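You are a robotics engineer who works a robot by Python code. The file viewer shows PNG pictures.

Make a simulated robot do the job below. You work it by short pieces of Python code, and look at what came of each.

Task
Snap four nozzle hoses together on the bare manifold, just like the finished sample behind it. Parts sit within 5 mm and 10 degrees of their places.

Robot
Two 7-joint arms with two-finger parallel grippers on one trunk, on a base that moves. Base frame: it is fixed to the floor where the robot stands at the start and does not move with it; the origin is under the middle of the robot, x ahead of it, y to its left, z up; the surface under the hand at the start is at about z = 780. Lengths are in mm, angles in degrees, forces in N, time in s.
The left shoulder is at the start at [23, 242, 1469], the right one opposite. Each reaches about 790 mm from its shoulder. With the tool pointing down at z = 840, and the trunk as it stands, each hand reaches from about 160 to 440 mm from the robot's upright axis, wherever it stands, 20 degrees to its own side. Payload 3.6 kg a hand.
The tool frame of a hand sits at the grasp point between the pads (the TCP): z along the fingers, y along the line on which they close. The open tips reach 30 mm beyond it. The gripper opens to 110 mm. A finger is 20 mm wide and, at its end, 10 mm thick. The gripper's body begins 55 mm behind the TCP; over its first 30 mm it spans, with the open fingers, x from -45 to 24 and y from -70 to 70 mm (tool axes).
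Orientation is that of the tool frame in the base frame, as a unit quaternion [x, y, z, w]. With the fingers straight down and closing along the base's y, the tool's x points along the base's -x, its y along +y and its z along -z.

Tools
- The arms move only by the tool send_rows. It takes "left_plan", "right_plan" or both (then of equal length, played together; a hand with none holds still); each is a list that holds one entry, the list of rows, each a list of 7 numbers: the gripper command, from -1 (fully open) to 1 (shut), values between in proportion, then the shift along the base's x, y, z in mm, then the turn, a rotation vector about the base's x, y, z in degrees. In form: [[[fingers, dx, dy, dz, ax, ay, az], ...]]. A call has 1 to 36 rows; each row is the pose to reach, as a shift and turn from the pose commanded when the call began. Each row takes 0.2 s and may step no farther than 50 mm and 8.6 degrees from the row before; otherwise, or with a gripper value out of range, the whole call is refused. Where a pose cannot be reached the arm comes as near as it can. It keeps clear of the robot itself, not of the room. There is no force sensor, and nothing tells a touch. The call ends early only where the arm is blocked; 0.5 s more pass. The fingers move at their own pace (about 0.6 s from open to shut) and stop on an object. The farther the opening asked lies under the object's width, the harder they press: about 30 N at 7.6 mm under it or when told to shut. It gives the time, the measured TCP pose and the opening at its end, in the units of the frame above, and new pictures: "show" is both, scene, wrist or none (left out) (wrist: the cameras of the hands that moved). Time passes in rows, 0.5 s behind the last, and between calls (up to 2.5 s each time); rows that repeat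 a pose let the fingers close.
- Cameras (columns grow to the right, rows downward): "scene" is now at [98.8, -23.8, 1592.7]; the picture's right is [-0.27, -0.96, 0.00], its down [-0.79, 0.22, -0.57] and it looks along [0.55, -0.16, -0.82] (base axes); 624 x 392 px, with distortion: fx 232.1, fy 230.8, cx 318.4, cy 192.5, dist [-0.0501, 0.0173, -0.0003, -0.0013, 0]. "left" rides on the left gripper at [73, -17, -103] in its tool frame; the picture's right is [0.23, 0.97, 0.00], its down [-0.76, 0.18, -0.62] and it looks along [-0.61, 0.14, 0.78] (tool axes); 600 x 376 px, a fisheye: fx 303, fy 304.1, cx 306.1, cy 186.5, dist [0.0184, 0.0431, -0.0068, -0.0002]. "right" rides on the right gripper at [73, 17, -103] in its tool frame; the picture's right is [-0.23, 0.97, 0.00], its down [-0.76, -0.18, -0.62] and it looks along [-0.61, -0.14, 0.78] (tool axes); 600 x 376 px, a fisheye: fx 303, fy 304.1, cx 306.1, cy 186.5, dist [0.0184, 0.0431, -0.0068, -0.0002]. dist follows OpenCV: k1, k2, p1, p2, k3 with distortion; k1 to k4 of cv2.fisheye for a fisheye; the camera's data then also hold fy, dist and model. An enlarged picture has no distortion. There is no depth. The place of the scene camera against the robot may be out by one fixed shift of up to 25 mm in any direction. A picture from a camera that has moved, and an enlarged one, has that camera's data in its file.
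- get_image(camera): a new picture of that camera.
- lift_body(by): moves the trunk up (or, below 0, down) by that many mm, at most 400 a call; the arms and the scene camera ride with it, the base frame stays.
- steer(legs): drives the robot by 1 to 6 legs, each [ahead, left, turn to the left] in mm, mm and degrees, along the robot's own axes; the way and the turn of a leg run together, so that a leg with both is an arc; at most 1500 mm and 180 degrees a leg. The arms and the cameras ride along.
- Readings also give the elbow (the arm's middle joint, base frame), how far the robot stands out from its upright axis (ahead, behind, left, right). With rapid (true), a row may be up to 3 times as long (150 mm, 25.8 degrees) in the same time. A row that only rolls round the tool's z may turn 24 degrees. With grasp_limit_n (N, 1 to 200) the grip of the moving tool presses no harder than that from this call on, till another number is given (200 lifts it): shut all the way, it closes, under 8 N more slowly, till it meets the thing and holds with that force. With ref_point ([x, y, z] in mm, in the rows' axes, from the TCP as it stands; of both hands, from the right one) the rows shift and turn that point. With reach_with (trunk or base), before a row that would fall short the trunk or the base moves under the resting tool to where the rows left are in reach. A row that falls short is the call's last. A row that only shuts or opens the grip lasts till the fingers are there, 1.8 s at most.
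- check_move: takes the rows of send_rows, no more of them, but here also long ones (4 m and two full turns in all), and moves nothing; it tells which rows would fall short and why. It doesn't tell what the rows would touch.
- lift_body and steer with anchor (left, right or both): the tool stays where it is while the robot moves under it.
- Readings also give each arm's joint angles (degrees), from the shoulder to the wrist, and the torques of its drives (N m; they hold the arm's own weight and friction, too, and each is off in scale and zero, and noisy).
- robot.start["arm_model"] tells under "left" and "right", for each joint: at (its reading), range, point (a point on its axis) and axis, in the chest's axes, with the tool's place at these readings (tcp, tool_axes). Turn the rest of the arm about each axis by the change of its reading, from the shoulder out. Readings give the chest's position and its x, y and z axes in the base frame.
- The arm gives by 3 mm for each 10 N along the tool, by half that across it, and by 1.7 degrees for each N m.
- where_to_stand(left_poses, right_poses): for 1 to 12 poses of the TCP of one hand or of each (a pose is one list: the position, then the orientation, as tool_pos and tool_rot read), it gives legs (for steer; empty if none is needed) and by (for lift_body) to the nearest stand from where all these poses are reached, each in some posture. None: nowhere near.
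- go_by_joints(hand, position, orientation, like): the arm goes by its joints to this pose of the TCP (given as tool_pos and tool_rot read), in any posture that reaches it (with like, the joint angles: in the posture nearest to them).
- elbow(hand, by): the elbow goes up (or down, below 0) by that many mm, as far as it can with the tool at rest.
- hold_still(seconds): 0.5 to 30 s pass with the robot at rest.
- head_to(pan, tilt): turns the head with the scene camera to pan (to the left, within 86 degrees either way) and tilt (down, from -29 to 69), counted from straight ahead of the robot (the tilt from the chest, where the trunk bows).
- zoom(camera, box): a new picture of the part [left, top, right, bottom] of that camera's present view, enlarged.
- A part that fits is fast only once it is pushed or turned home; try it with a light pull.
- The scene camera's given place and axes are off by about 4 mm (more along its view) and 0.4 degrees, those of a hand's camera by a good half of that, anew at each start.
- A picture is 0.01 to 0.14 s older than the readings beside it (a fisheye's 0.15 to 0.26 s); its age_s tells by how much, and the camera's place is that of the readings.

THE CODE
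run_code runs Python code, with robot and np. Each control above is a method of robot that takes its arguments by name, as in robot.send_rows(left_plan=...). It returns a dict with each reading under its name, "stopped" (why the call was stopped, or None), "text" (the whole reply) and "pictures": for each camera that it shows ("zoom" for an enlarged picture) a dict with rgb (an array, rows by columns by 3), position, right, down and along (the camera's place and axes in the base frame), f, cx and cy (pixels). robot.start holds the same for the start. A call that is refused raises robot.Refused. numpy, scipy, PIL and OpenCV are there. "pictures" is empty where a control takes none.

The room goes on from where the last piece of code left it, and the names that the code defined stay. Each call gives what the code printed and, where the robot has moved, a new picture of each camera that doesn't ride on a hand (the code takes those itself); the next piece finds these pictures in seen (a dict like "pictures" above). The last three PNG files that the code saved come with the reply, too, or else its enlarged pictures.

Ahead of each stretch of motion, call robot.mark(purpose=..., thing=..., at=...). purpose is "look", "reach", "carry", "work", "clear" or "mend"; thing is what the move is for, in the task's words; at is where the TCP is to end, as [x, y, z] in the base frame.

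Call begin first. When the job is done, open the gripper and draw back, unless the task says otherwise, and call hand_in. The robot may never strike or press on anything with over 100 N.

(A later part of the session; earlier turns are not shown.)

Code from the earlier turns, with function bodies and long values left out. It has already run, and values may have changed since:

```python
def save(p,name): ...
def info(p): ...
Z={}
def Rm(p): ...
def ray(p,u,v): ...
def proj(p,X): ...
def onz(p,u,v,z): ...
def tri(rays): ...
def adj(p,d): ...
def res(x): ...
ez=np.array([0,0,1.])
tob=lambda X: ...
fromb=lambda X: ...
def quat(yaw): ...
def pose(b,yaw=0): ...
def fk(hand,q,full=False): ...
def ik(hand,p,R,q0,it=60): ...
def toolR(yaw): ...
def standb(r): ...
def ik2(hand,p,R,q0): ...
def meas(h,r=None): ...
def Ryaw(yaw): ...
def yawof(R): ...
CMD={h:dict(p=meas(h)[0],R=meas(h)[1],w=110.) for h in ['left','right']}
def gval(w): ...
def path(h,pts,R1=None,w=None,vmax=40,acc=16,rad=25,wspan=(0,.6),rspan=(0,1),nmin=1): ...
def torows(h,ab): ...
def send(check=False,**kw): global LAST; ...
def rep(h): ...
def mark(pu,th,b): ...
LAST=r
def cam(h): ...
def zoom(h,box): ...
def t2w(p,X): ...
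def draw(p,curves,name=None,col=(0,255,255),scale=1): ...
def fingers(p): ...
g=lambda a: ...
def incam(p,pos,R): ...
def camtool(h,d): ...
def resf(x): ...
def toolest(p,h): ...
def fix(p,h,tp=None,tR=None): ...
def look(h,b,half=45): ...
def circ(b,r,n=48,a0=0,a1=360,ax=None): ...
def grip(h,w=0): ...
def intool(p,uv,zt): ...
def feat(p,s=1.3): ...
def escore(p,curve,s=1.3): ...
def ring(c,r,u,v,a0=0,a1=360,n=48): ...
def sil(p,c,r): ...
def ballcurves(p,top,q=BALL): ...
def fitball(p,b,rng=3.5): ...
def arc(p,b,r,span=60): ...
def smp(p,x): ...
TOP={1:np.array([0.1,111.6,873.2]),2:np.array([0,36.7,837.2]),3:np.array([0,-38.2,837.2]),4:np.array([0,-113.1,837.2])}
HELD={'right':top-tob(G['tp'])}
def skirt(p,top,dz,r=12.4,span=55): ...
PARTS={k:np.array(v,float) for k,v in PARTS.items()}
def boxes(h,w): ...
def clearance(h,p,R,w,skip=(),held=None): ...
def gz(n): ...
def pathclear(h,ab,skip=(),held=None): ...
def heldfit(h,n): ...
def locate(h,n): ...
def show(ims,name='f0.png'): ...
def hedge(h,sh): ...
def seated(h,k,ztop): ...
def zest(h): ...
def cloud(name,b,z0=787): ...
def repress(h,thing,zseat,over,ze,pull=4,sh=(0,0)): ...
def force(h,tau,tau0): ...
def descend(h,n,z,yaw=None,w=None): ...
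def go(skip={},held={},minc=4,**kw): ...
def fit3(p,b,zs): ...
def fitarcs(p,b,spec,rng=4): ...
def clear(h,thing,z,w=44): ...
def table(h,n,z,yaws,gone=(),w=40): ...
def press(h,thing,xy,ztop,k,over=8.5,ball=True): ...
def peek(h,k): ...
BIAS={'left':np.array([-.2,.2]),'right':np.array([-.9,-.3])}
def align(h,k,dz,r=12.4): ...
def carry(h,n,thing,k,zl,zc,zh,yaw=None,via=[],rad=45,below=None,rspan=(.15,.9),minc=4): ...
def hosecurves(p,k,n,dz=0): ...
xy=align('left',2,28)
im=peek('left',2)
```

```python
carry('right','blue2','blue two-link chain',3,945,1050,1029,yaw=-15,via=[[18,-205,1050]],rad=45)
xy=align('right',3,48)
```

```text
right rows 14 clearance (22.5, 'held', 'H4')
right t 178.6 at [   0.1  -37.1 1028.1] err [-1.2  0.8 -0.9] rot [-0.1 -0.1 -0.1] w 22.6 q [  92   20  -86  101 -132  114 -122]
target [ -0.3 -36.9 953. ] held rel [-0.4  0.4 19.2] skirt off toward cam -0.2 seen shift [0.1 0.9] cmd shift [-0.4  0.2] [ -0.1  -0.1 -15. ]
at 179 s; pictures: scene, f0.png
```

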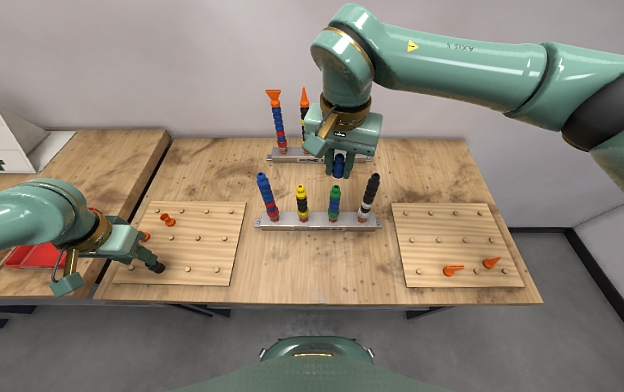

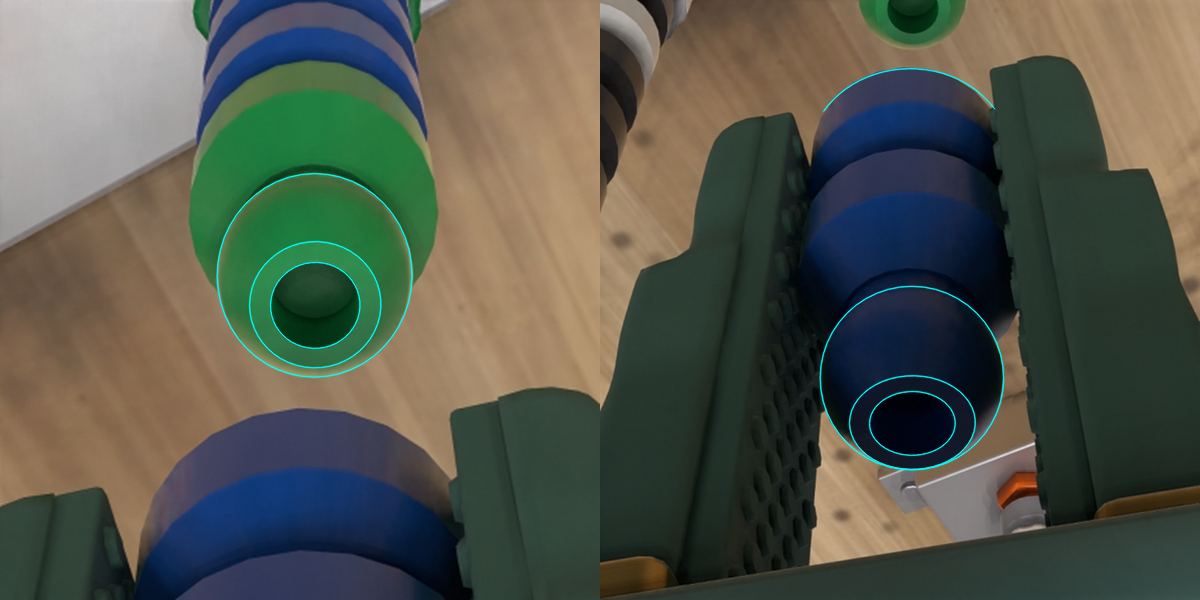

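```python
assert press('right','blue two-link chain',xy+[.2,.2],993,3)
clear('right','blue two-link chain',1038); im=peek('right',3)
mark('reach','black two-link chain',[*PARTS['black2'][:2],821])
PARTS['fan'][2]=833
go(left=descend('left','black2',820.5),right=path('right',[[-70,-190,1040],[*PARTS['fan'][:2],930],[*PARTS['fan'][:2],878]],Ryaw(-90),44,rad=50,rspan=(0,.9)),skip={'left':['black2']},minc=3)
grip('left')
FN=look('right',PARTS['fan']-[0,0,22],52)
show([im,heldfit('left','black2'),FN['rgb']]); print(tob(FN['tp']),yawof(FN['tR']))
```

```text
right t 180.8 at [  1.2 -36.8 972.1] err [0.1 0.7 6.2] rot [-0.2 -0.2  0. ] w 22.6 q [  85   20  -88   99 -136  109 -121]
pressed z 972.9 expected 973.8 force 25
top at seat height [ -0.3 -37.  993. ] top by size [  0.5 -37.5 992. ]
right t 182.9 at [   0.   -38.9 1036.5] err [-1.1 -1.4 -1.5] rot [-0.1 -0.2  0. ] w 43.5 q [  93   20  -86  100 -131  115 -123]
left rows 5 clearance (25.1, 'fing', 'peg-130_310')
right rows 13 clearance (15.3, 'tip', 'H3')
left t 185.8 at [-128.6  378.7  820.5] err [ 2.2 -0.3  0. ] rot [-0.2 -0.3 -0.2] w 44.1 q [ 10  71 -37 118  82 -86  65]
right t 185.8 at [-133.2 -312.5  877.7] err [-2.7 -1.8 -0.3] rot [-0.2 -0.  -0.2] w 43.5 q [  52   75  -78  131 -145   89  -57]
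left t 186.4 at [-128.7  378.5  820.9] err [ 2.  -0.5  0.4] rot [-0.2 -0.2 -0.2] w 23.2 q [ 10  71 -37 118  82 -86  65]
black2 held [-128.4  378.1  840.3] [ 1.  -0.3 18.7]
[-133.2 -312.9  878.4] [ -0.2  -0.1 -90.1]
at 186 s; pictures: scene, p.png, f0.png
```

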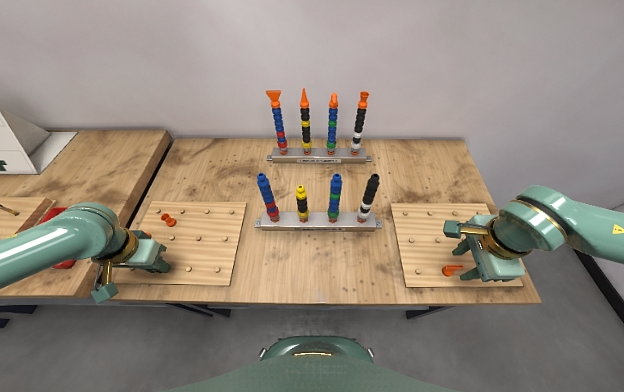

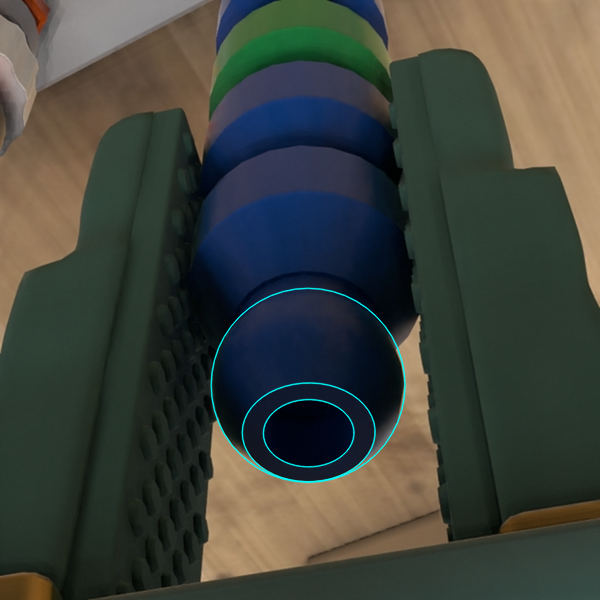

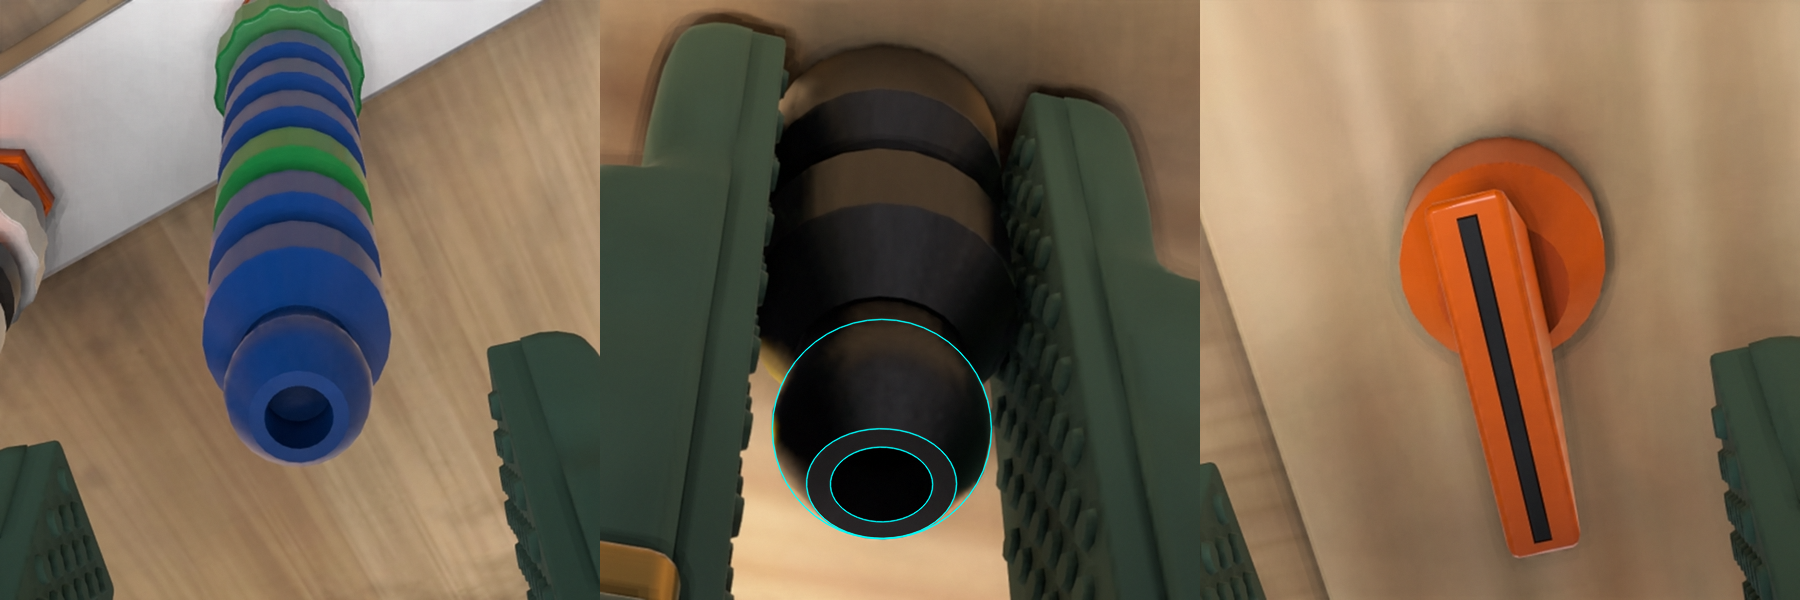

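```python
SK=[(28.8,12.1,75),(20,12.1,125)]   # skirt rims below the height a link's ball top would have
cF,cvs=fitarcs(FN,[-130.5,-310.7,820.3],SK); print('fan',cF)
for z in (822,826,830):
    a_,b_=tob(onz(FN,267,217,z)),tob(onz(FN,343,541,z)); print(z,(a_+b_)/2,np.linalg.norm(a_-b_),np.degrees(np.arctan2(-(a_-b_)[0],(a_-b_)[1])))
for nm,(u1,u2) in dict(sample2=((93,76),(150,76)),sample3=((77,29),(141,29))).items():
    a_,b_=tob(onz(Z[nm],*u1,1020)),tob(onz(Z[nm],*u2,1020)); print(nm,np.degrees(np.arctan2(-(a_-b_)[0],(a_-b_)[1])))
show([draw(FN,cvs)],'p.png')
HELD['left'][2]=19.2
carry('left','black2','black two-link chain',2,930,1050,1029,yaw=0,via=[[-55,205,1050]],rad=45)
xy=align('left',2,48)
```

```text
fan [-129.6 -310.5  820.3]
822 [-130.6 -315.   822. ] 37.82153197123892 -0.14329054350150486
826 [-130.3 -313.2  826. ] 36.85402291495386 -0.1432905435015288
830 [-129.9 -311.3  830. ] 35.88651385866897 -0.14329054350155337
sample2 0.40756418567959574
sample3 0.42407004717331154
left rows 16 clearance (23.5, 'held', 'H1')
left t 190.1 at [  -0.3   38.2 1027.9] err [ 0.7  1.4 -1.1] rot [-0.1 -0.  -0.1] w 23.2 q [  79   15  -70   99  126 -137  129]
target [  0.5  37.  953. ] held rel [ 0.6 -0.2 19.2] skirt off toward cam 0.15 seen shift [ 0.3 -0.6] cmd shift [0.9 0. ] [-0.1  0.1 -0.1]
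at 190 s; pictures: scene, p.png, f0.png
```

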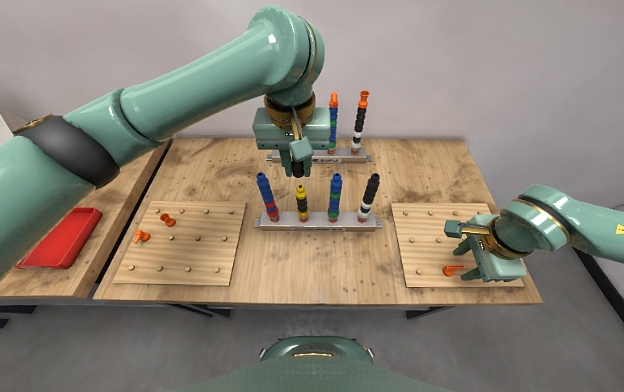

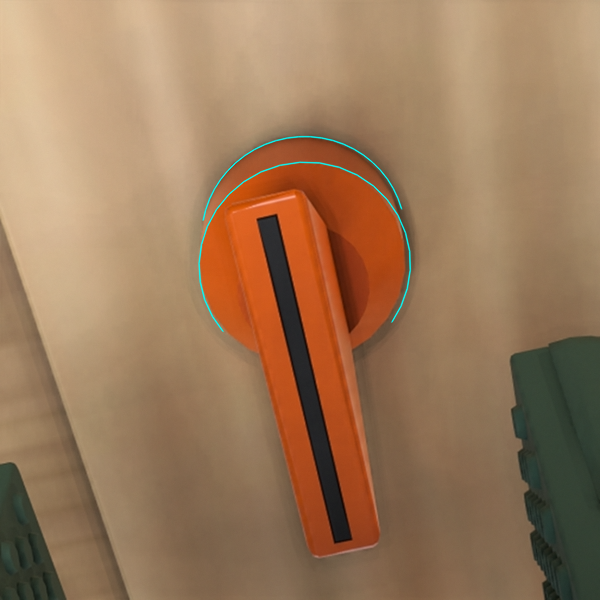

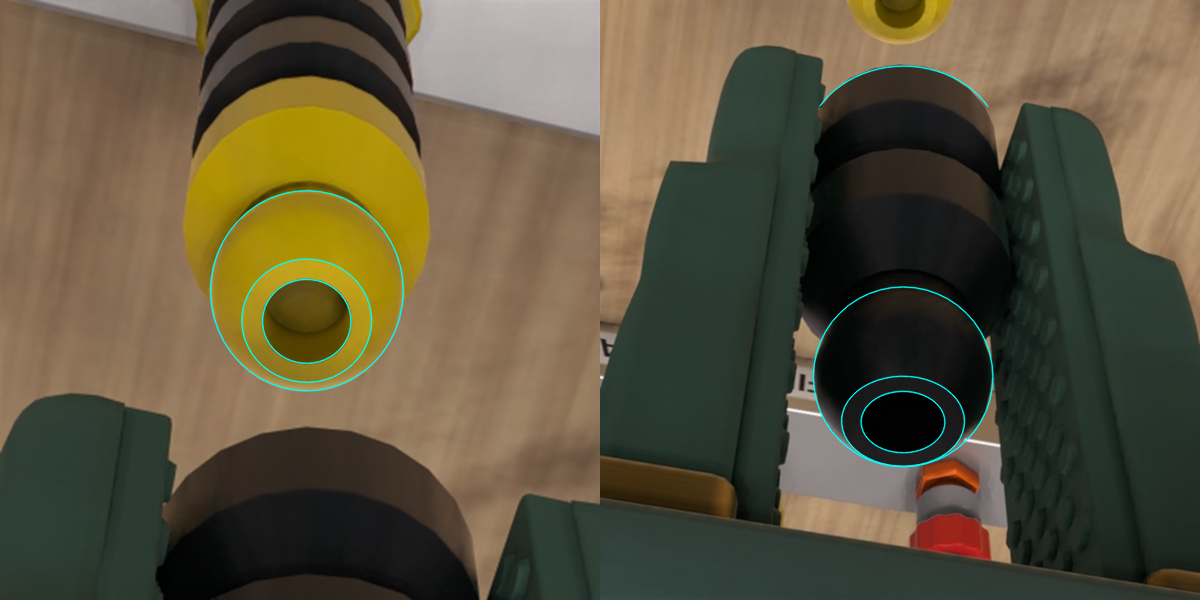

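```python
assert press('left','black two-link chain',xy+[-.3,-.3],993,2)
clear('left','black two-link chain',1038); im=peek('left',2)
mark('reach','flat nozzle',[*cF[:2],821]); xy=cF[:2]+[1.2,.6]; PARTS['flare'][2]=830
go(right=path('right',[[*xy,855],[*xy,821.3]],vmax=22,acc=10),left=path('left',[[-5,220,1040],[*PARTS['flare'][:2],930],[*PARTS['flare'][:2],875]],Ryaw(-10),44,rad=50),skip={'right':['fan']},minc=3)
grip('right')
G=look('right',cF-[0,0,12],66); g1,cv1=fitarcs(G,cF,SK[:1]+[(20,12.1,60)]); HELD['right']=g1-tob(G['tp']); print('held',g1,HELD['right'])
FL2=look('left',PARTS['flare']-[0,0,20],45); cL,cvs=fitarcs(FL2,[*PARTS['flare'][:2],820.3],[(28.8,12.1,75),(20,12.1,90)]); print('flare',cL,tob(FL2['tp']))
show([im,draw(G,cv1),draw(FL2,cvs)])
```

```text
left t 192.1 at [ -0.1  37.7 973.2] err [0.4 1.1 8.9] rot [-0.3 -0.2 -0.1] w 23.2 q [  69   14  -68   97  114 -135  123]
pressed z 973.7 expected 973.8 force 28
top at seat height [  0.2  36.7 993. ] top by size [  1.1  36.9 992. ]
left t 194.3 at [  -0.3   37.1 1039.7] err [0.2 0.5 1.7] rot [-0.2 -0.2 -0.1] w 44.0 q [  80   15  -70   99  128 -137  130]
right rows 5 clearance (32.7, 'fing', 'peg-50_-310')
left rows 14 clearance (15.3, 'tip', 'H2')
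left t 197.6 at [ -8.6 398.9 875.7] err [0.4 1.9 0.7] rot [-0.4  0.1 -0.1] w 44.0 q [  28   51  -23   99   96 -121   52]
right t 197.6 at [-129.5 -311.5  821. ] err [-1.1 -1.6 -0.3] rot [-0.2 -0.  -0.2] w 43.5 q [  47   70  -80  123 -149   82  -55]
right t 198.6 at [-129.5 -311.4  820.8] err [-1.1 -1.5 -0.5] rot [-0.2 -0.  -0.2] w 22.9 q [  47   70  -80  123 -149   82  -55]
held [-129.6 -309.4  820.3] [ 0.4  1.8 -0.7]
flare [ -5.9 396.9 820.3] [ -8.6 398.  875.8]
at 199 s; pictures: scene, p.png, f0.png
```

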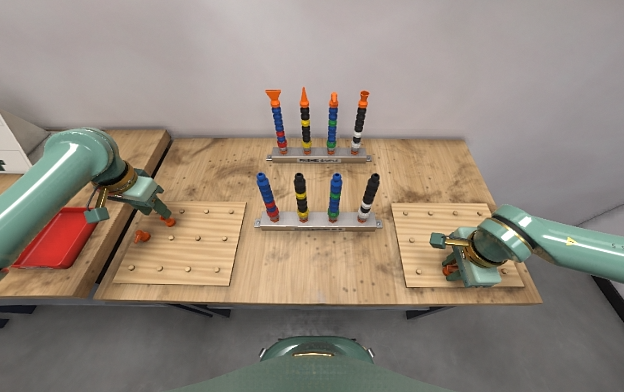

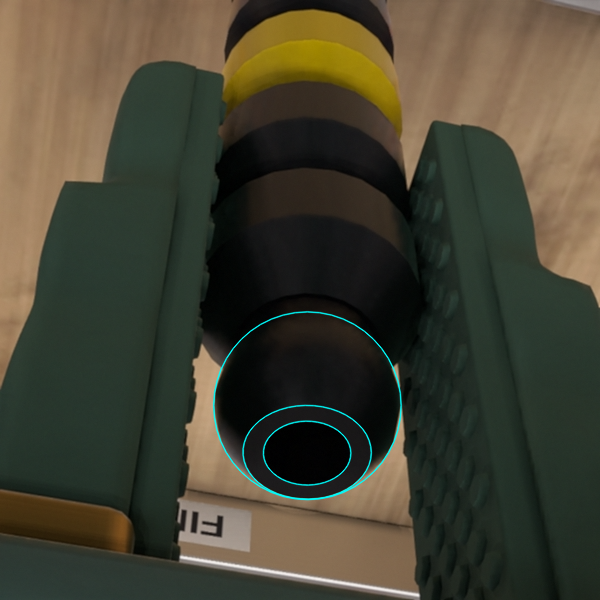

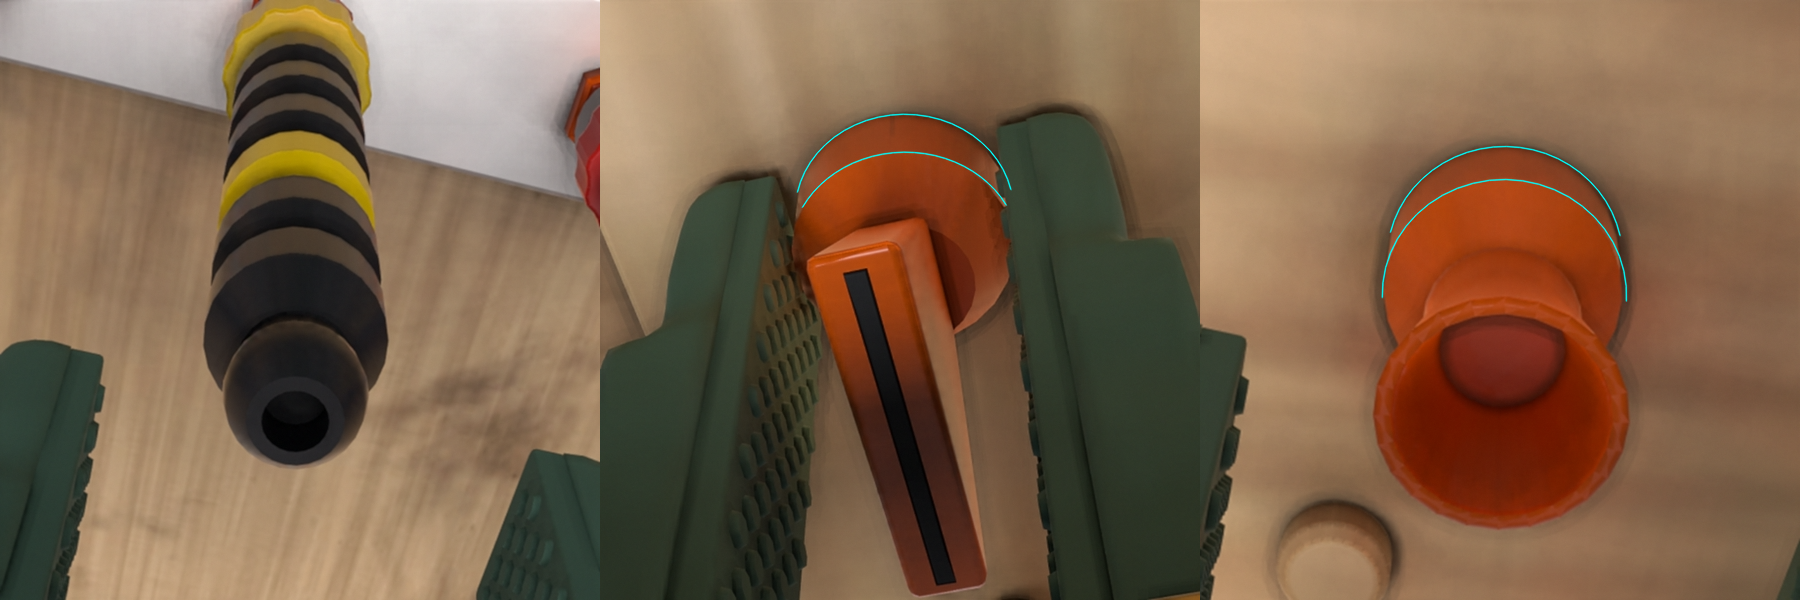

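```python
def alignN(h,k,spec=[(28.8,12.1,70),(20,12.1,60)]):
    H=look(h,TOP[k],40); tp=tob(H['tp']); H2=look(h,tp+HELD[h]-[0,0,10],68)
    tg=fitball(H,TOP[k]); top,cvs=fitarcs(H2,tp+HELD[h],spec,2.5); rel=top-tp; xy=((tg+TOP[k])/2-rel)[:2]-BIAS[h]
    print('target',tg,'held rel',rel,'seen shift',(tg-top)[:2],'cmd shift',xy-tob(CMD[h]['p'])[:2],yawof(H['tR']))
    show([draw(H,ballcurves(H,fromb(tg))),draw(H2,cvs)]); return xy,H2
a_,b_=tob(onz(G,255,271,832)),tob(onz(G,346,583,832)); print('fan turn',np.degrees(np.arctan2(-(a_-b_)[0],(a_-b_)[1])),(a_+b_)/2)
PARTS['flare'][:2]=cL[:2]
carry('right','fan','flat nozzle',1,930,1078,1067,via=[[-70,-170,1065]],rad=60)
xy,H2=alignN('right',1)
```

```text
fan turn -0.10283373357202837 [-129.6 -309.   832. ]
right rows 18 clearance (39.7, 'held', 'H1')
right t 202.6 at [  -1.6  111.2 1065.9] err [-2.1  1.6 -1.1] rot [-0.2 -0.  -0.2] w 22.9 q [  94   -8  -80   73 -138  123  -52]
target [  1.7 112.3 993. ] held rel [ 0.3  1.7 -0.7] seen shift [2.  0.3] cmd shift [0.8 0.4] [ -0.3  -0.1 -90.1]
at 203 s; pictures: scene, f0.png
```

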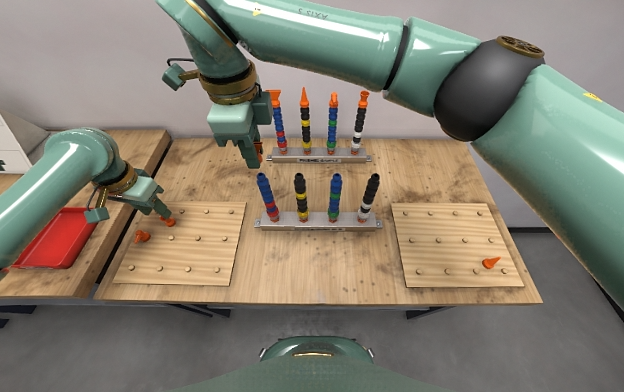

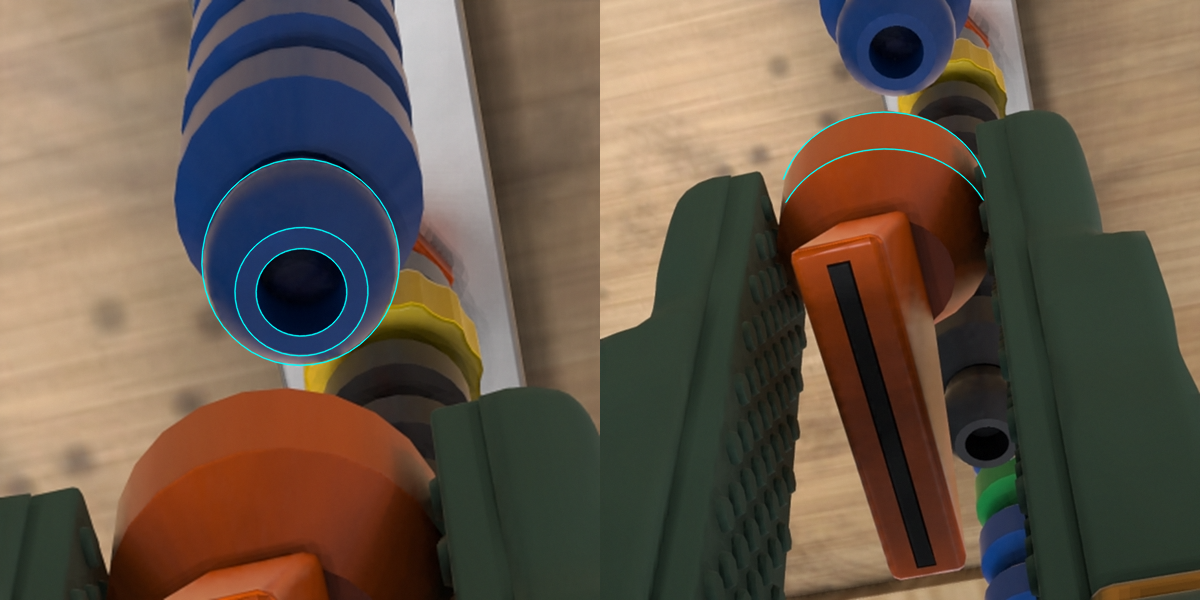

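```python
def tug(h,thing,t0,ze,net=2.6):
    c=CMD[h]; xy=tob(c['p'])[:2]; P1=fix(zoom(h,[230,45,370,185]),h); z1=tob(P1['tp'])[2]; mark('work',thing,[*xy,z1])
    S1=zoom('scene',[245,130,395,235])
    send(**{h:[(fromb([*xy,z1-ze+dz]),c['R'],0) for dz in (-2,net,net)]}); P2=fix(zoom(h,[230,45,370,185]),h); z2=tob(P2['tp'])[2]
    S2=zoom('scene',[245,130,395,235])
    print('pressed',round(z1,1),'pulled',round(z2,1),'force',force(h,LAST[h+'_joint torques'],np.array(t0)))
    show([P1['rgb'],P2['rgb']],'p.png'); show([S1['rgb'],S2['rgb']],'f1.png'); return z2-z1<1.6
t0=LAST['right_joint torques']
ok=press('right','flat nozzle',xy+[.5,-.1],1013,1,ball=False)
if ok: print(tug('right','flat nozzle',t0,-.7))
```

```text
right t 204.8 at [  -0.5  110.5 1013.3] err [-2.4  0.6  7.5] rot [-0.1 -0.1 -0. ] w 22.9 q [  87   -7  -82   73 -142  118  -50]
pressed z 1012.9 expected 1013.7 force 26
right t 205.4 at [   1.   110.4 1014.1] err [-0.9  0.5 -2.1] rot [ 0.   0.3 -0. ] w 22.9 q [  87   -7  -82   73 -141  118  -50]
pressed 1012.9 pulled 1014.1 force [ 0.1 -0.3 -3.4]
True
at 205 s; pictures: scene, p.png, f1.png
```

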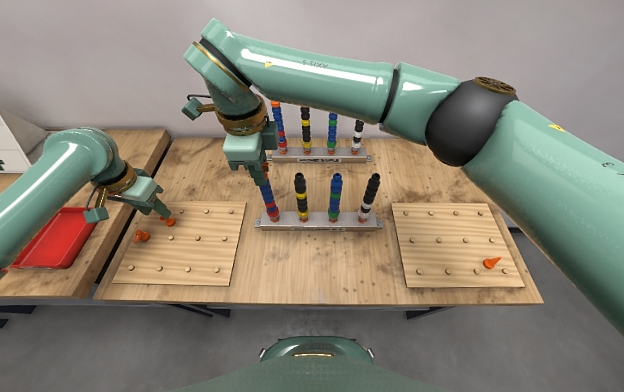

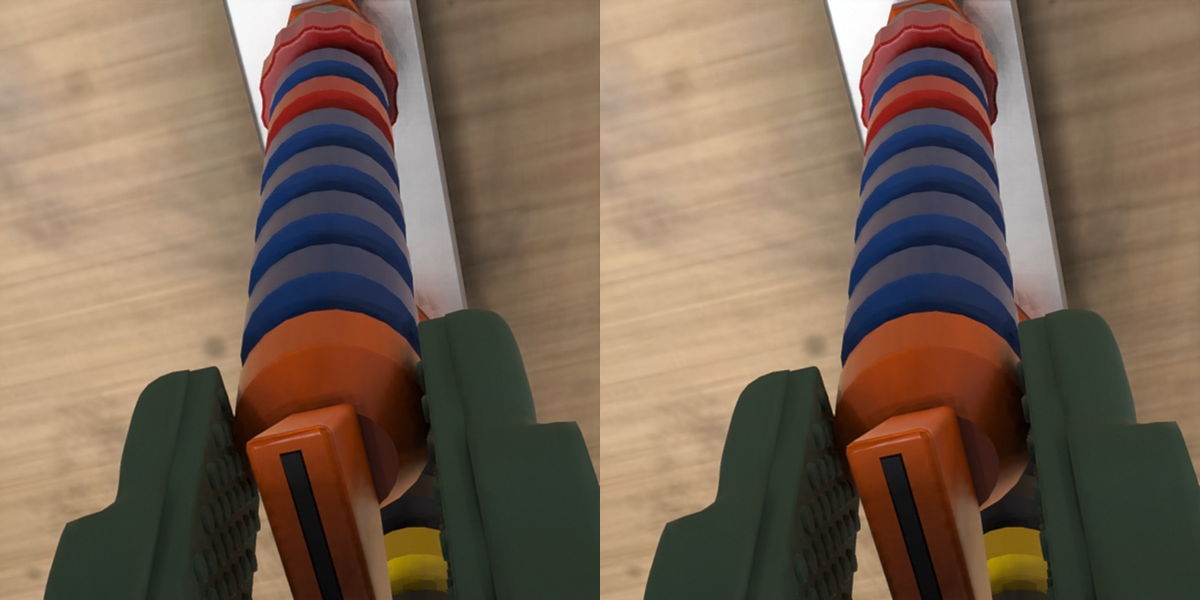

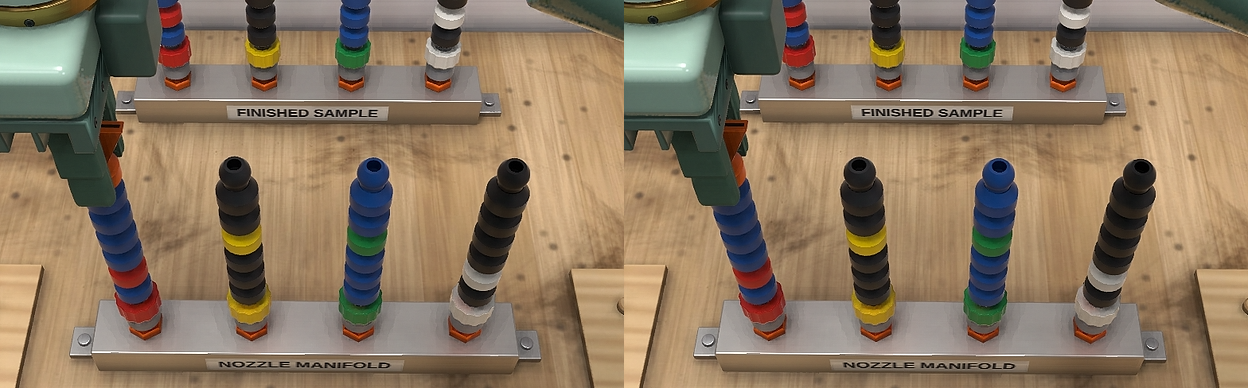

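```python
clear('right','flat nozzle',1072); PARTS['fan']=np.array([.3,111.7,1026]); im=look('right',[0,112,1000],60)['rgb']
mark('reach','flared nozzle',[*cL[:2],821]); xy=cL[:2]+[0,-.6]
go(left=path('left',[[*xy,855],[*xy,820.3]],vmax=22,acc=10),right=path('right',[[-60,-190,1062],[*PARTS['cone'][:2],940],[*PARTS['cone'][:2],880]],Ryaw(-35),44,rad=60,rspan=(.1,.9)),skip={'left':['flare']},minc=3)
grip('left')
G=look('left',cL-[0,0,12],66); g1,cv1=fitarcs(G,cL,SK[:1]+[(20,12.1,60)]); HELD['left']=g1-tob(G['tp']); print('held',g1,HELD['left'])
CN=look('right',PARTS['cone']-[0,0,25],45); cC,cvs=fitarcs(CN,[*PARTS['cone'][:2],820.3],SK); print('cone',cC,tob(CN['tp']))
show([im,draw(G,cv1),draw(CN,cvs)])
```

```text
right t 207.8 at [   2.   110.6 1070.9] err [ 0.1  0.7 -1.1] rot [-0.1  0.3 -0. ] w 44.0 q [  95   -8  -80   73 -137  123  -52]
left rows 5 clearance (21.9, 'fing', 'peg30_450')
right rows 18 clearance (20.3, 'tip', 'fan')
left t 211.9 at [ -6.6 397.  822.4] err [-0.7  0.7  2.1] rot [-0.4  0.1 -0.1] w 44.0 q [  25   46  -24   92   86 -112   43]
right t 211.9 at [-110.4 -419.3  879.3] err [-0.9 -0.3 -0.7] rot [ 0.1 -0.   0.1] w 44.0 q [  72   86  -96  118 -128   75 -130]
left t 212.4 at [ -6.2 397.  822.7] err [-0.3  0.7  2.4] rot [-0.4  0.1 -0.1] w 22.9 q [  25   46  -24   92   86 -112   44]
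held [ -6.  396.7 820.3] [ 0.3 -0.2 -2.3]
cone [-113.  -416.5  820.3] [-111.  -420.9  879. ]
at 212 s; pictures: scene, f0.png
```

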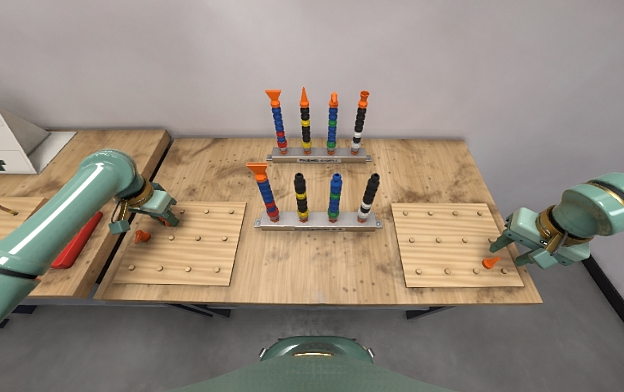

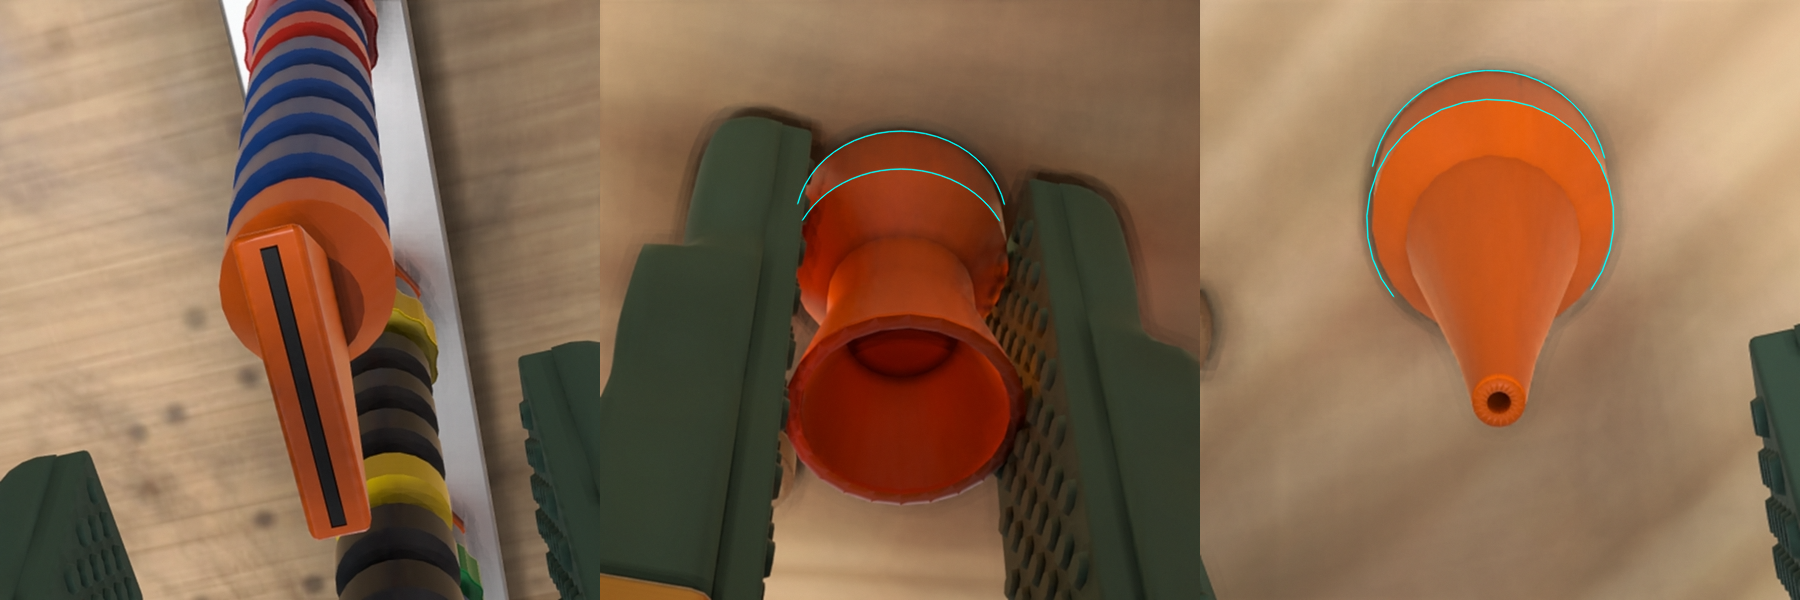

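```python
X,e=tri([ray(CN,298,401),(fromb(cC),ez)]); print('cone tip',tob(X),e); PARTS['cone']=np.array([*cC[:2],tob(X)[2]])
HELD['left'][2]=-2
carry('left','flare','flared nozzle',4,950,1082,1069,yaw=-20,via=[[-15,215,1082]],rad=55)
xy,H2=alignN('left',4)
```

```text
cone tip [-112.9 -416.5  838.8] [np.float64(0.12396622869878028), np.float64(0.12396622869882748)]
left rows 20 clearance (22.7, 'held', 'fan')
left t 216.8 at [  -0.6 -111.4 1070.3] err [-0.2  1.1  1.3] rot [ 0.  -0.1 -0.1] w 22.9 q [  88  -12  -72   71  125 -134  108]
target [   0.7 -112.7  993. ] held rel [ 0.3 -0.4 -2. ] seen shift [ 1.2 -0.4] cmd shift [0.4 0. ] [  0.   -0.  -20.1]
at 217 s; pictures: scene, f0.png
```

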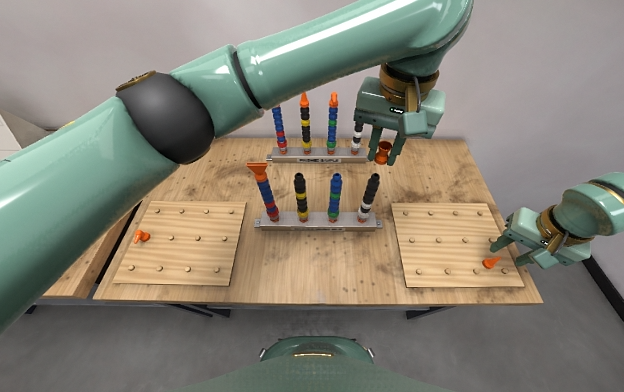

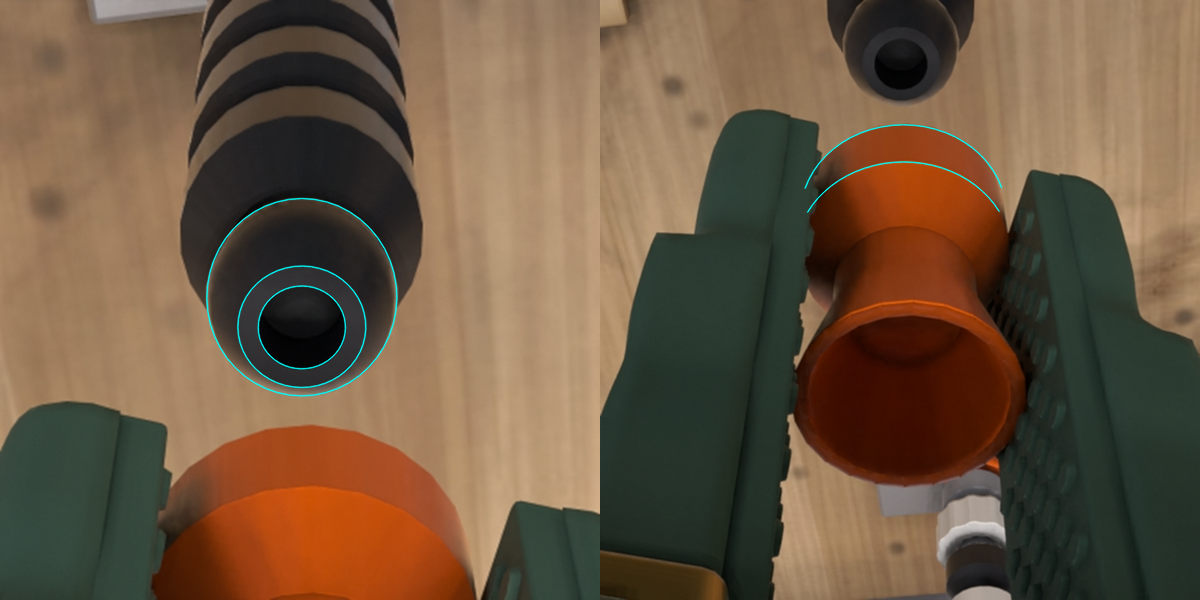

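```python
t0=LAST['left_joint torques']
ok=press('left','flared nozzle',xy+[.3,-.2],1013,4,ball=False)
if ok: print(tug('left','flared nozzle',t0,1.0))
```

```text
left t 219.2 at [   0.2 -113.6 1014.8] err [-0.1 -0.9  9.3] rot [-0.2 -0.2  0.1] w 22.8 q [  79  -12  -72   70  113 -130  103]
pressed z 1014.1 expected 1015.0 force 25
left t 219.9 at [   1.3 -113.2 1014.3] err [ 0.9 -0.5 -1.4] rot [-0.   0.1  0.1] w 22.8 q [  80  -12  -72   70  114 -130  104]
pressed 1014.1 pulled 1014.3 force [-0.5  3.6 -4.7]
True
at 220 s; pictures: scene, p.png, f1.png
```

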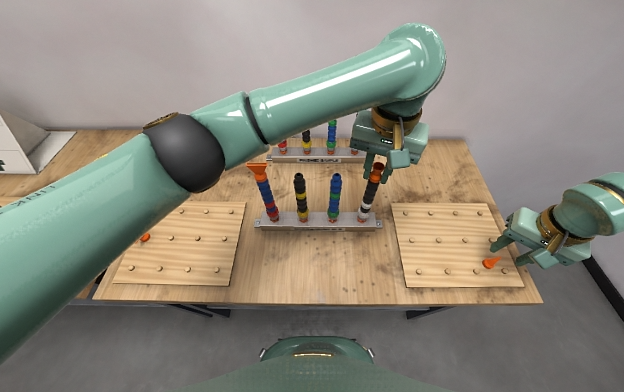

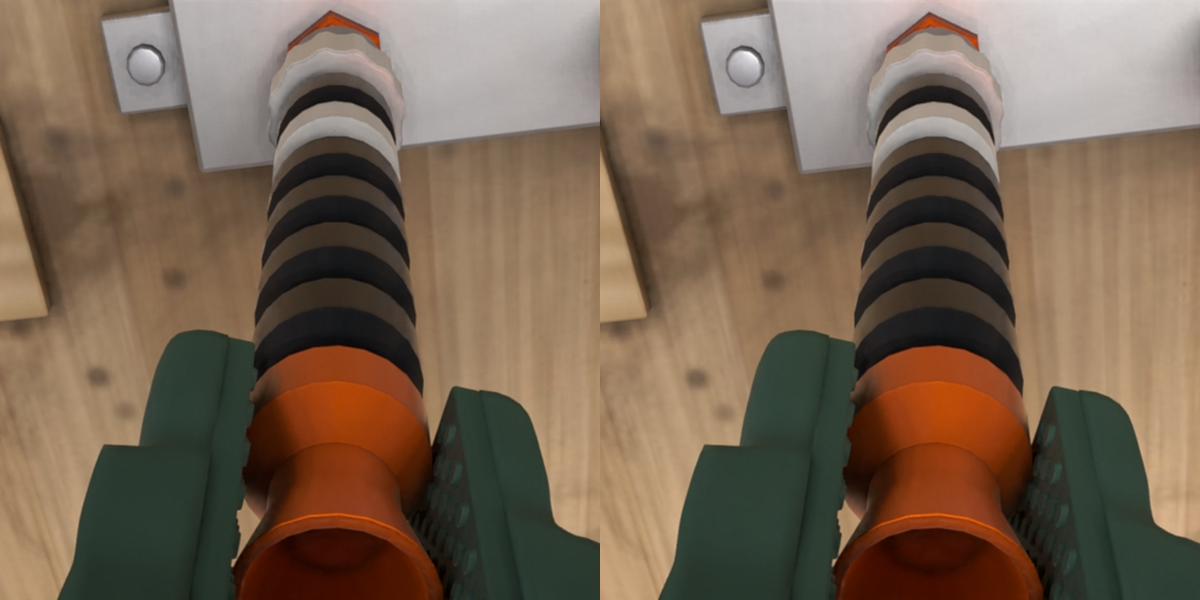

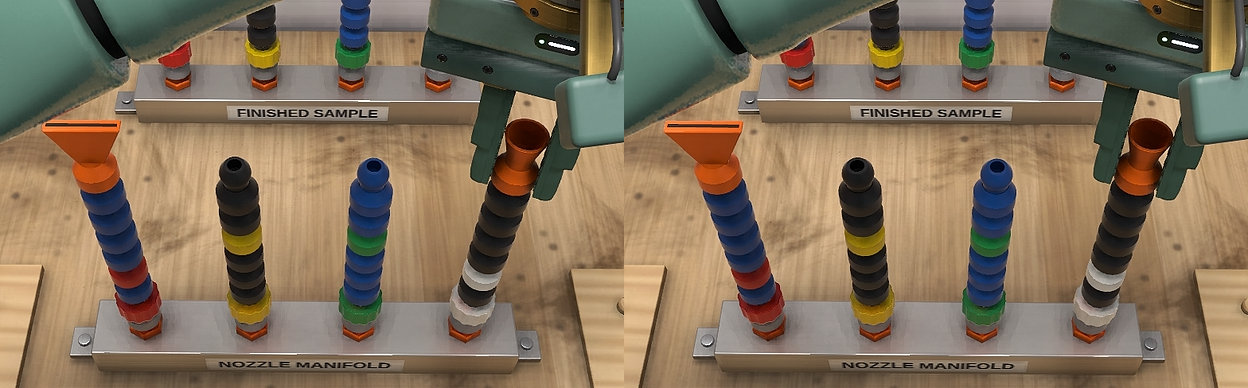

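```python
clear('left','flared nozzle',1072); PARTS['flare']=np.array([0,-112.6,1024]); im=look('left',[0,-112,1000],60)['rgb']
mark('reach','pointed nozzle',[*cC[:2],821]); xy=cC[:2]+[.8,.3]; PARTS['elbow'][2]=832
go(right=path('right',[[*xy,858],[*xy,821.3]],vmax=22,acc=10),left=path('left',[[-25,230,1076],[*PARTS['elbow'][:2],940],[*PARTS['elbow'][:2],880]],Ryaw(0),44,rad=60,rspan=(.1,.9)),skip={'right':['cone']},minc=3)
grip('right')
G=look('right',cC-[0,0,8],66); g1,cv1=fitarcs(G,cC,SK[:1]+[(20,12.1,60)]); HELD['right']=g1-tob(G['tp']); print('held',g1,HELD['right'])
EL=look('left',PARTS['elbow']-[8,0,20],55); print(tob(EL['tp']))
show([im,draw(G,cv1),EL['rgb']])
```

```text
left t 222.1 at [   0.3 -111.1 1072.7] err [-0.1  1.6  0.7] rot [-0.   0.1  0.1] w 43.9 q [  89  -12  -72   70  125 -134  107]
right rows 5 clearance (0.0, 'tip', 'peg-130_-450')
Traceback (most recent call last):
  File "code84", line 4, in <module>
    go(right=path('right',[[*xy,858],[*xy,821.3]],vmax=22,acc=10),left=path('left',[[-25,230,1076],[*PARTS['elbow'][:2],940],[*PARTS['elbow'][:2],880]],Ryaw(0),44,rad=60,rspan=(.1,.9)),skip={'right':['cone']},minc=3)
    ~~^^^^^^^^^^^^^^^^^^^^^^^^^^^^^^^^^^^^^^^^^^^^^^^^^^^^^^^^^^^^^^^^^^^^^^^^^^^^^^^^^^^^^^^^^^^^^^^^^^^^^^^^^^^^^^^^^^^^^^^^^^^^^^^^^^^^^^^^^^^^^^^^^^^^^^^^^^^^^^^^^^^^^^^^^^^^^^^^^^^^^^^^^^^^^^^^^^^^^^^^^^^^^^^^^^
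  File "code43", line 5, in go
    return _go(skip=skip,held=held,minc=minc,**kw)
  File "code33", line 13, in go
    assert c[0]>=minc,'too near'
           ^^^^^^^^^^
AssertionError: too near
at 222 s; pictures: scene, 415_zoom.png, 417_zoom.png
```

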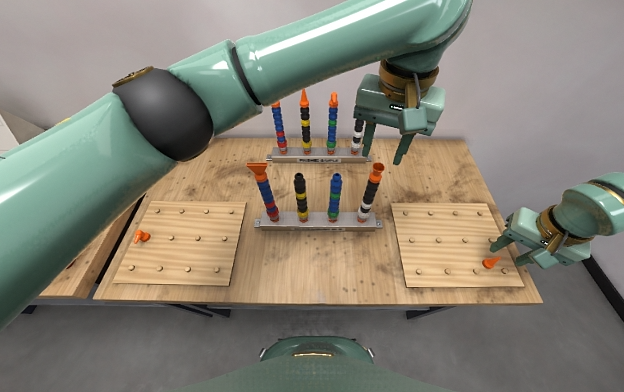

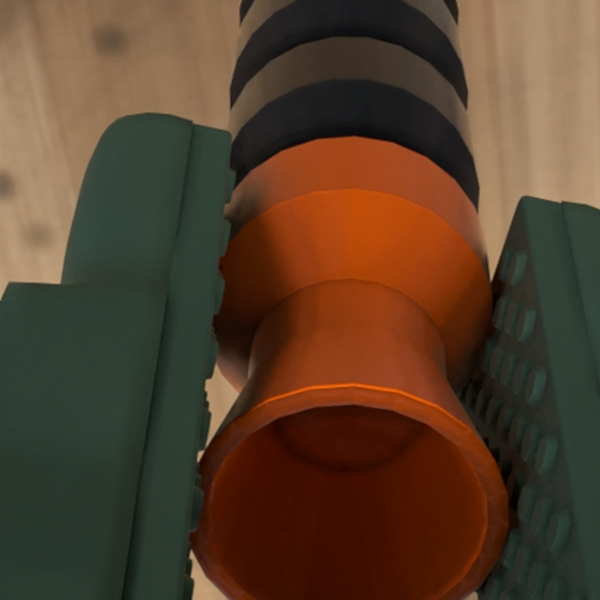

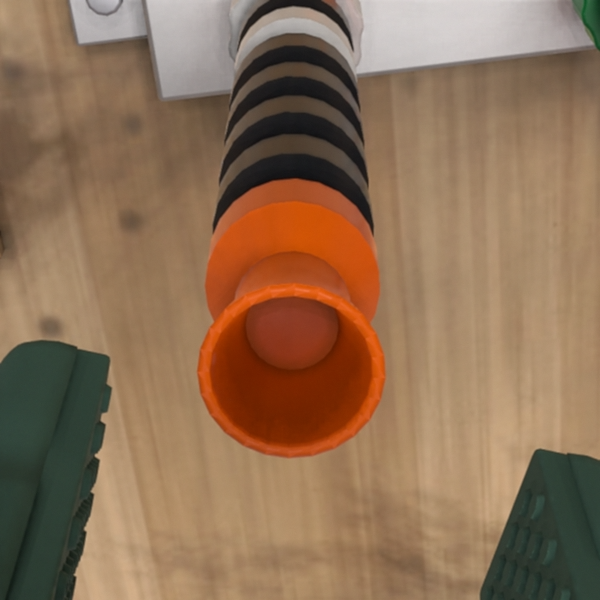

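```python
table('right','cone',821,(-75,-65,-55,-45),w=38)
mark('reach','pointed nozzle',[*cC[:2],821]); xy=cC[:2]+[.8,.3]
go(right=path('right',[[*xy,858],[*xy,821.3]],Ryaw(-68),39,vmax=22,acc=10,rspan=(0,.75)),left=path('left',[[-25,230,1076],[*PARTS['elbow'][:2],940],[*PARTS['elbow'][:2],880]],Ryaw(0),44,rad=60,rspan=(.1,.9)),skip={'right':['cone']},minc=4)
grip('right')
G=look('right',cC-[0,0,8],66); g1,cv1=fitarcs(G,cC,SK[:1]+[(20,12.1,60)]); HELD['right']=g1-tob(G['tp']); print('held',g1,HELD['right'])
EL=look('left',PARTS['elbow']-[8,0,20],55); print(tob(EL['tp']))
show([draw(G,cv1),EL['rgb']])
```

```text
cone [(-75, 11.6, 'peg-130_-450'), (-65, 6.8, 'peg-130_-450'), (-55, 2.4, 'peg-130_-450'), (-45, 0.3, 'peg-130_-450')]
right rows 8 clearance (8.2, 'tip', 'peg-130_-450')
left rows 19 clearance (18.0, 'tip', 'fan')
left t 226.5 at [-48.6 452.2 880.5] err [0.9 2.2 0.5] rot [-0.2  0.3 -0.3] w 43.9 q [ 36  74 -46 102 100 -93  51]
right t 226.5 at [-113.6 -415.5  821. ] err [-1.3  0.7 -0.3] rot [-0.1  0.2  0.1] w 39.1 q [  64   80  -97  112 -130   66  -92]
right t 227.0 at [-113.2 -415.5  820.6] err [-0.9  0.8 -0.7] rot [-0.1  0.2  0.1] w 21.7 q [  64   80  -97  111 -130   66  -92]
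held [-113.5 -415.   820.3] [-0.5  1.5  0. ]
[-48.9 452.1 880.8]
at 227 s; pictures: scene, f0.png
```

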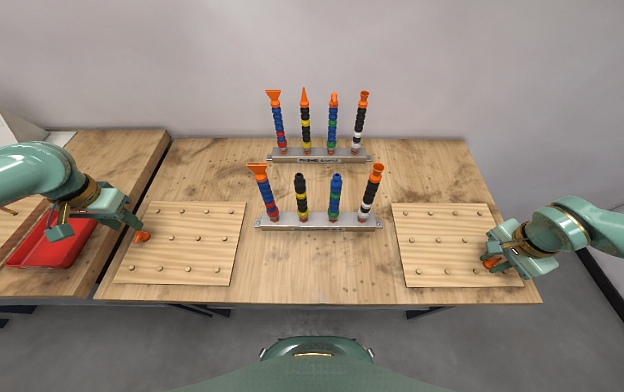

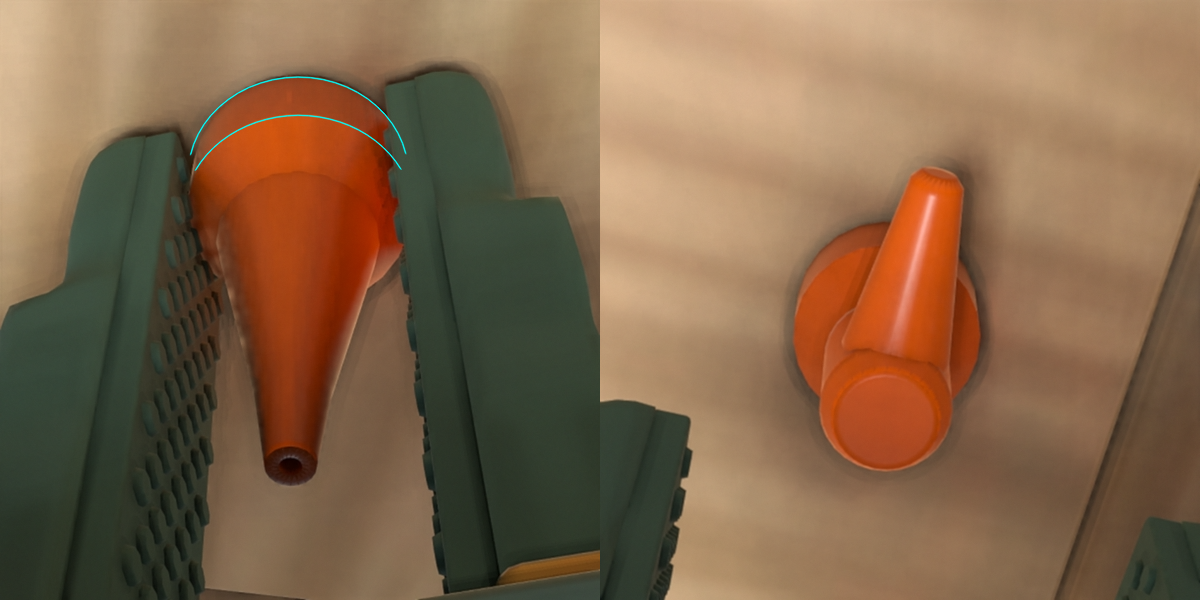

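```python
cE,cvs=fitarcs(EL,[*PARTS['elbow'][:2],820.3],[(28.8,12.1,75),(20,12.0,125)]); X,e=tri([ray(EL,286,414),(fromb(cE),ez)]); zt=tob(X)[2]; print('elbow',cE,'top',tob(X),e)
a_,b_=tob(onz(EL,297,352,zt-7)),tob(onz(EL,336.5,181,zt-7)); print(a_,b_,'spout bearing',np.degrees(np.arctan2((b_-a_)[1],(b_-a_)[0])))
SZ=zoom('scene',[316,84,352,120]); show([draw(EL,cvs)],'p.png'); save(SZ,'f1.png')
PARTS['elbow']=np.array([*cE[:2],zt]); HELD['right'][2]=-.3
carry('right','cone','pointed nozzle',2,950,1080,1067,yaw=-40,via=[[-45,-210,1080]],rad=55)
xy,H2=alignN('right',2); print(clearance('right',fromb([*xy,1010]),Ryaw(-40),44,['H2']))
```

```text
elbow [-50.3 450.2 820.3] top [-50.3 450.1 822. ] [np.float64(0.08124500624008751), np.float64(0.08124500624004226)]
[-55.  450.3 815. ] [-74.8 450.  815. ] spout bearing -179.39708706806437
right rows 18 clearance (21.7, 'held', 'flare')
right t 231.1 at [   1.3   35.8 1065.5] err [-0.3  0.3 -1.5] rot [ 0.1 -0.2  0.1] w 21.7 q [  98    7  -86   89 -127  115  -96]
target [  1.   37.8 993. ] held rel [-0.8  1.1 -0.3] seen shift [0.6 1.2] cmd shift [0.3 0.5] [  0.   -0.2 -39.9]
(25.4, 'fing', 'fan')
at 231 s; pictures: scene, p.png, f1.png, f0.png
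```

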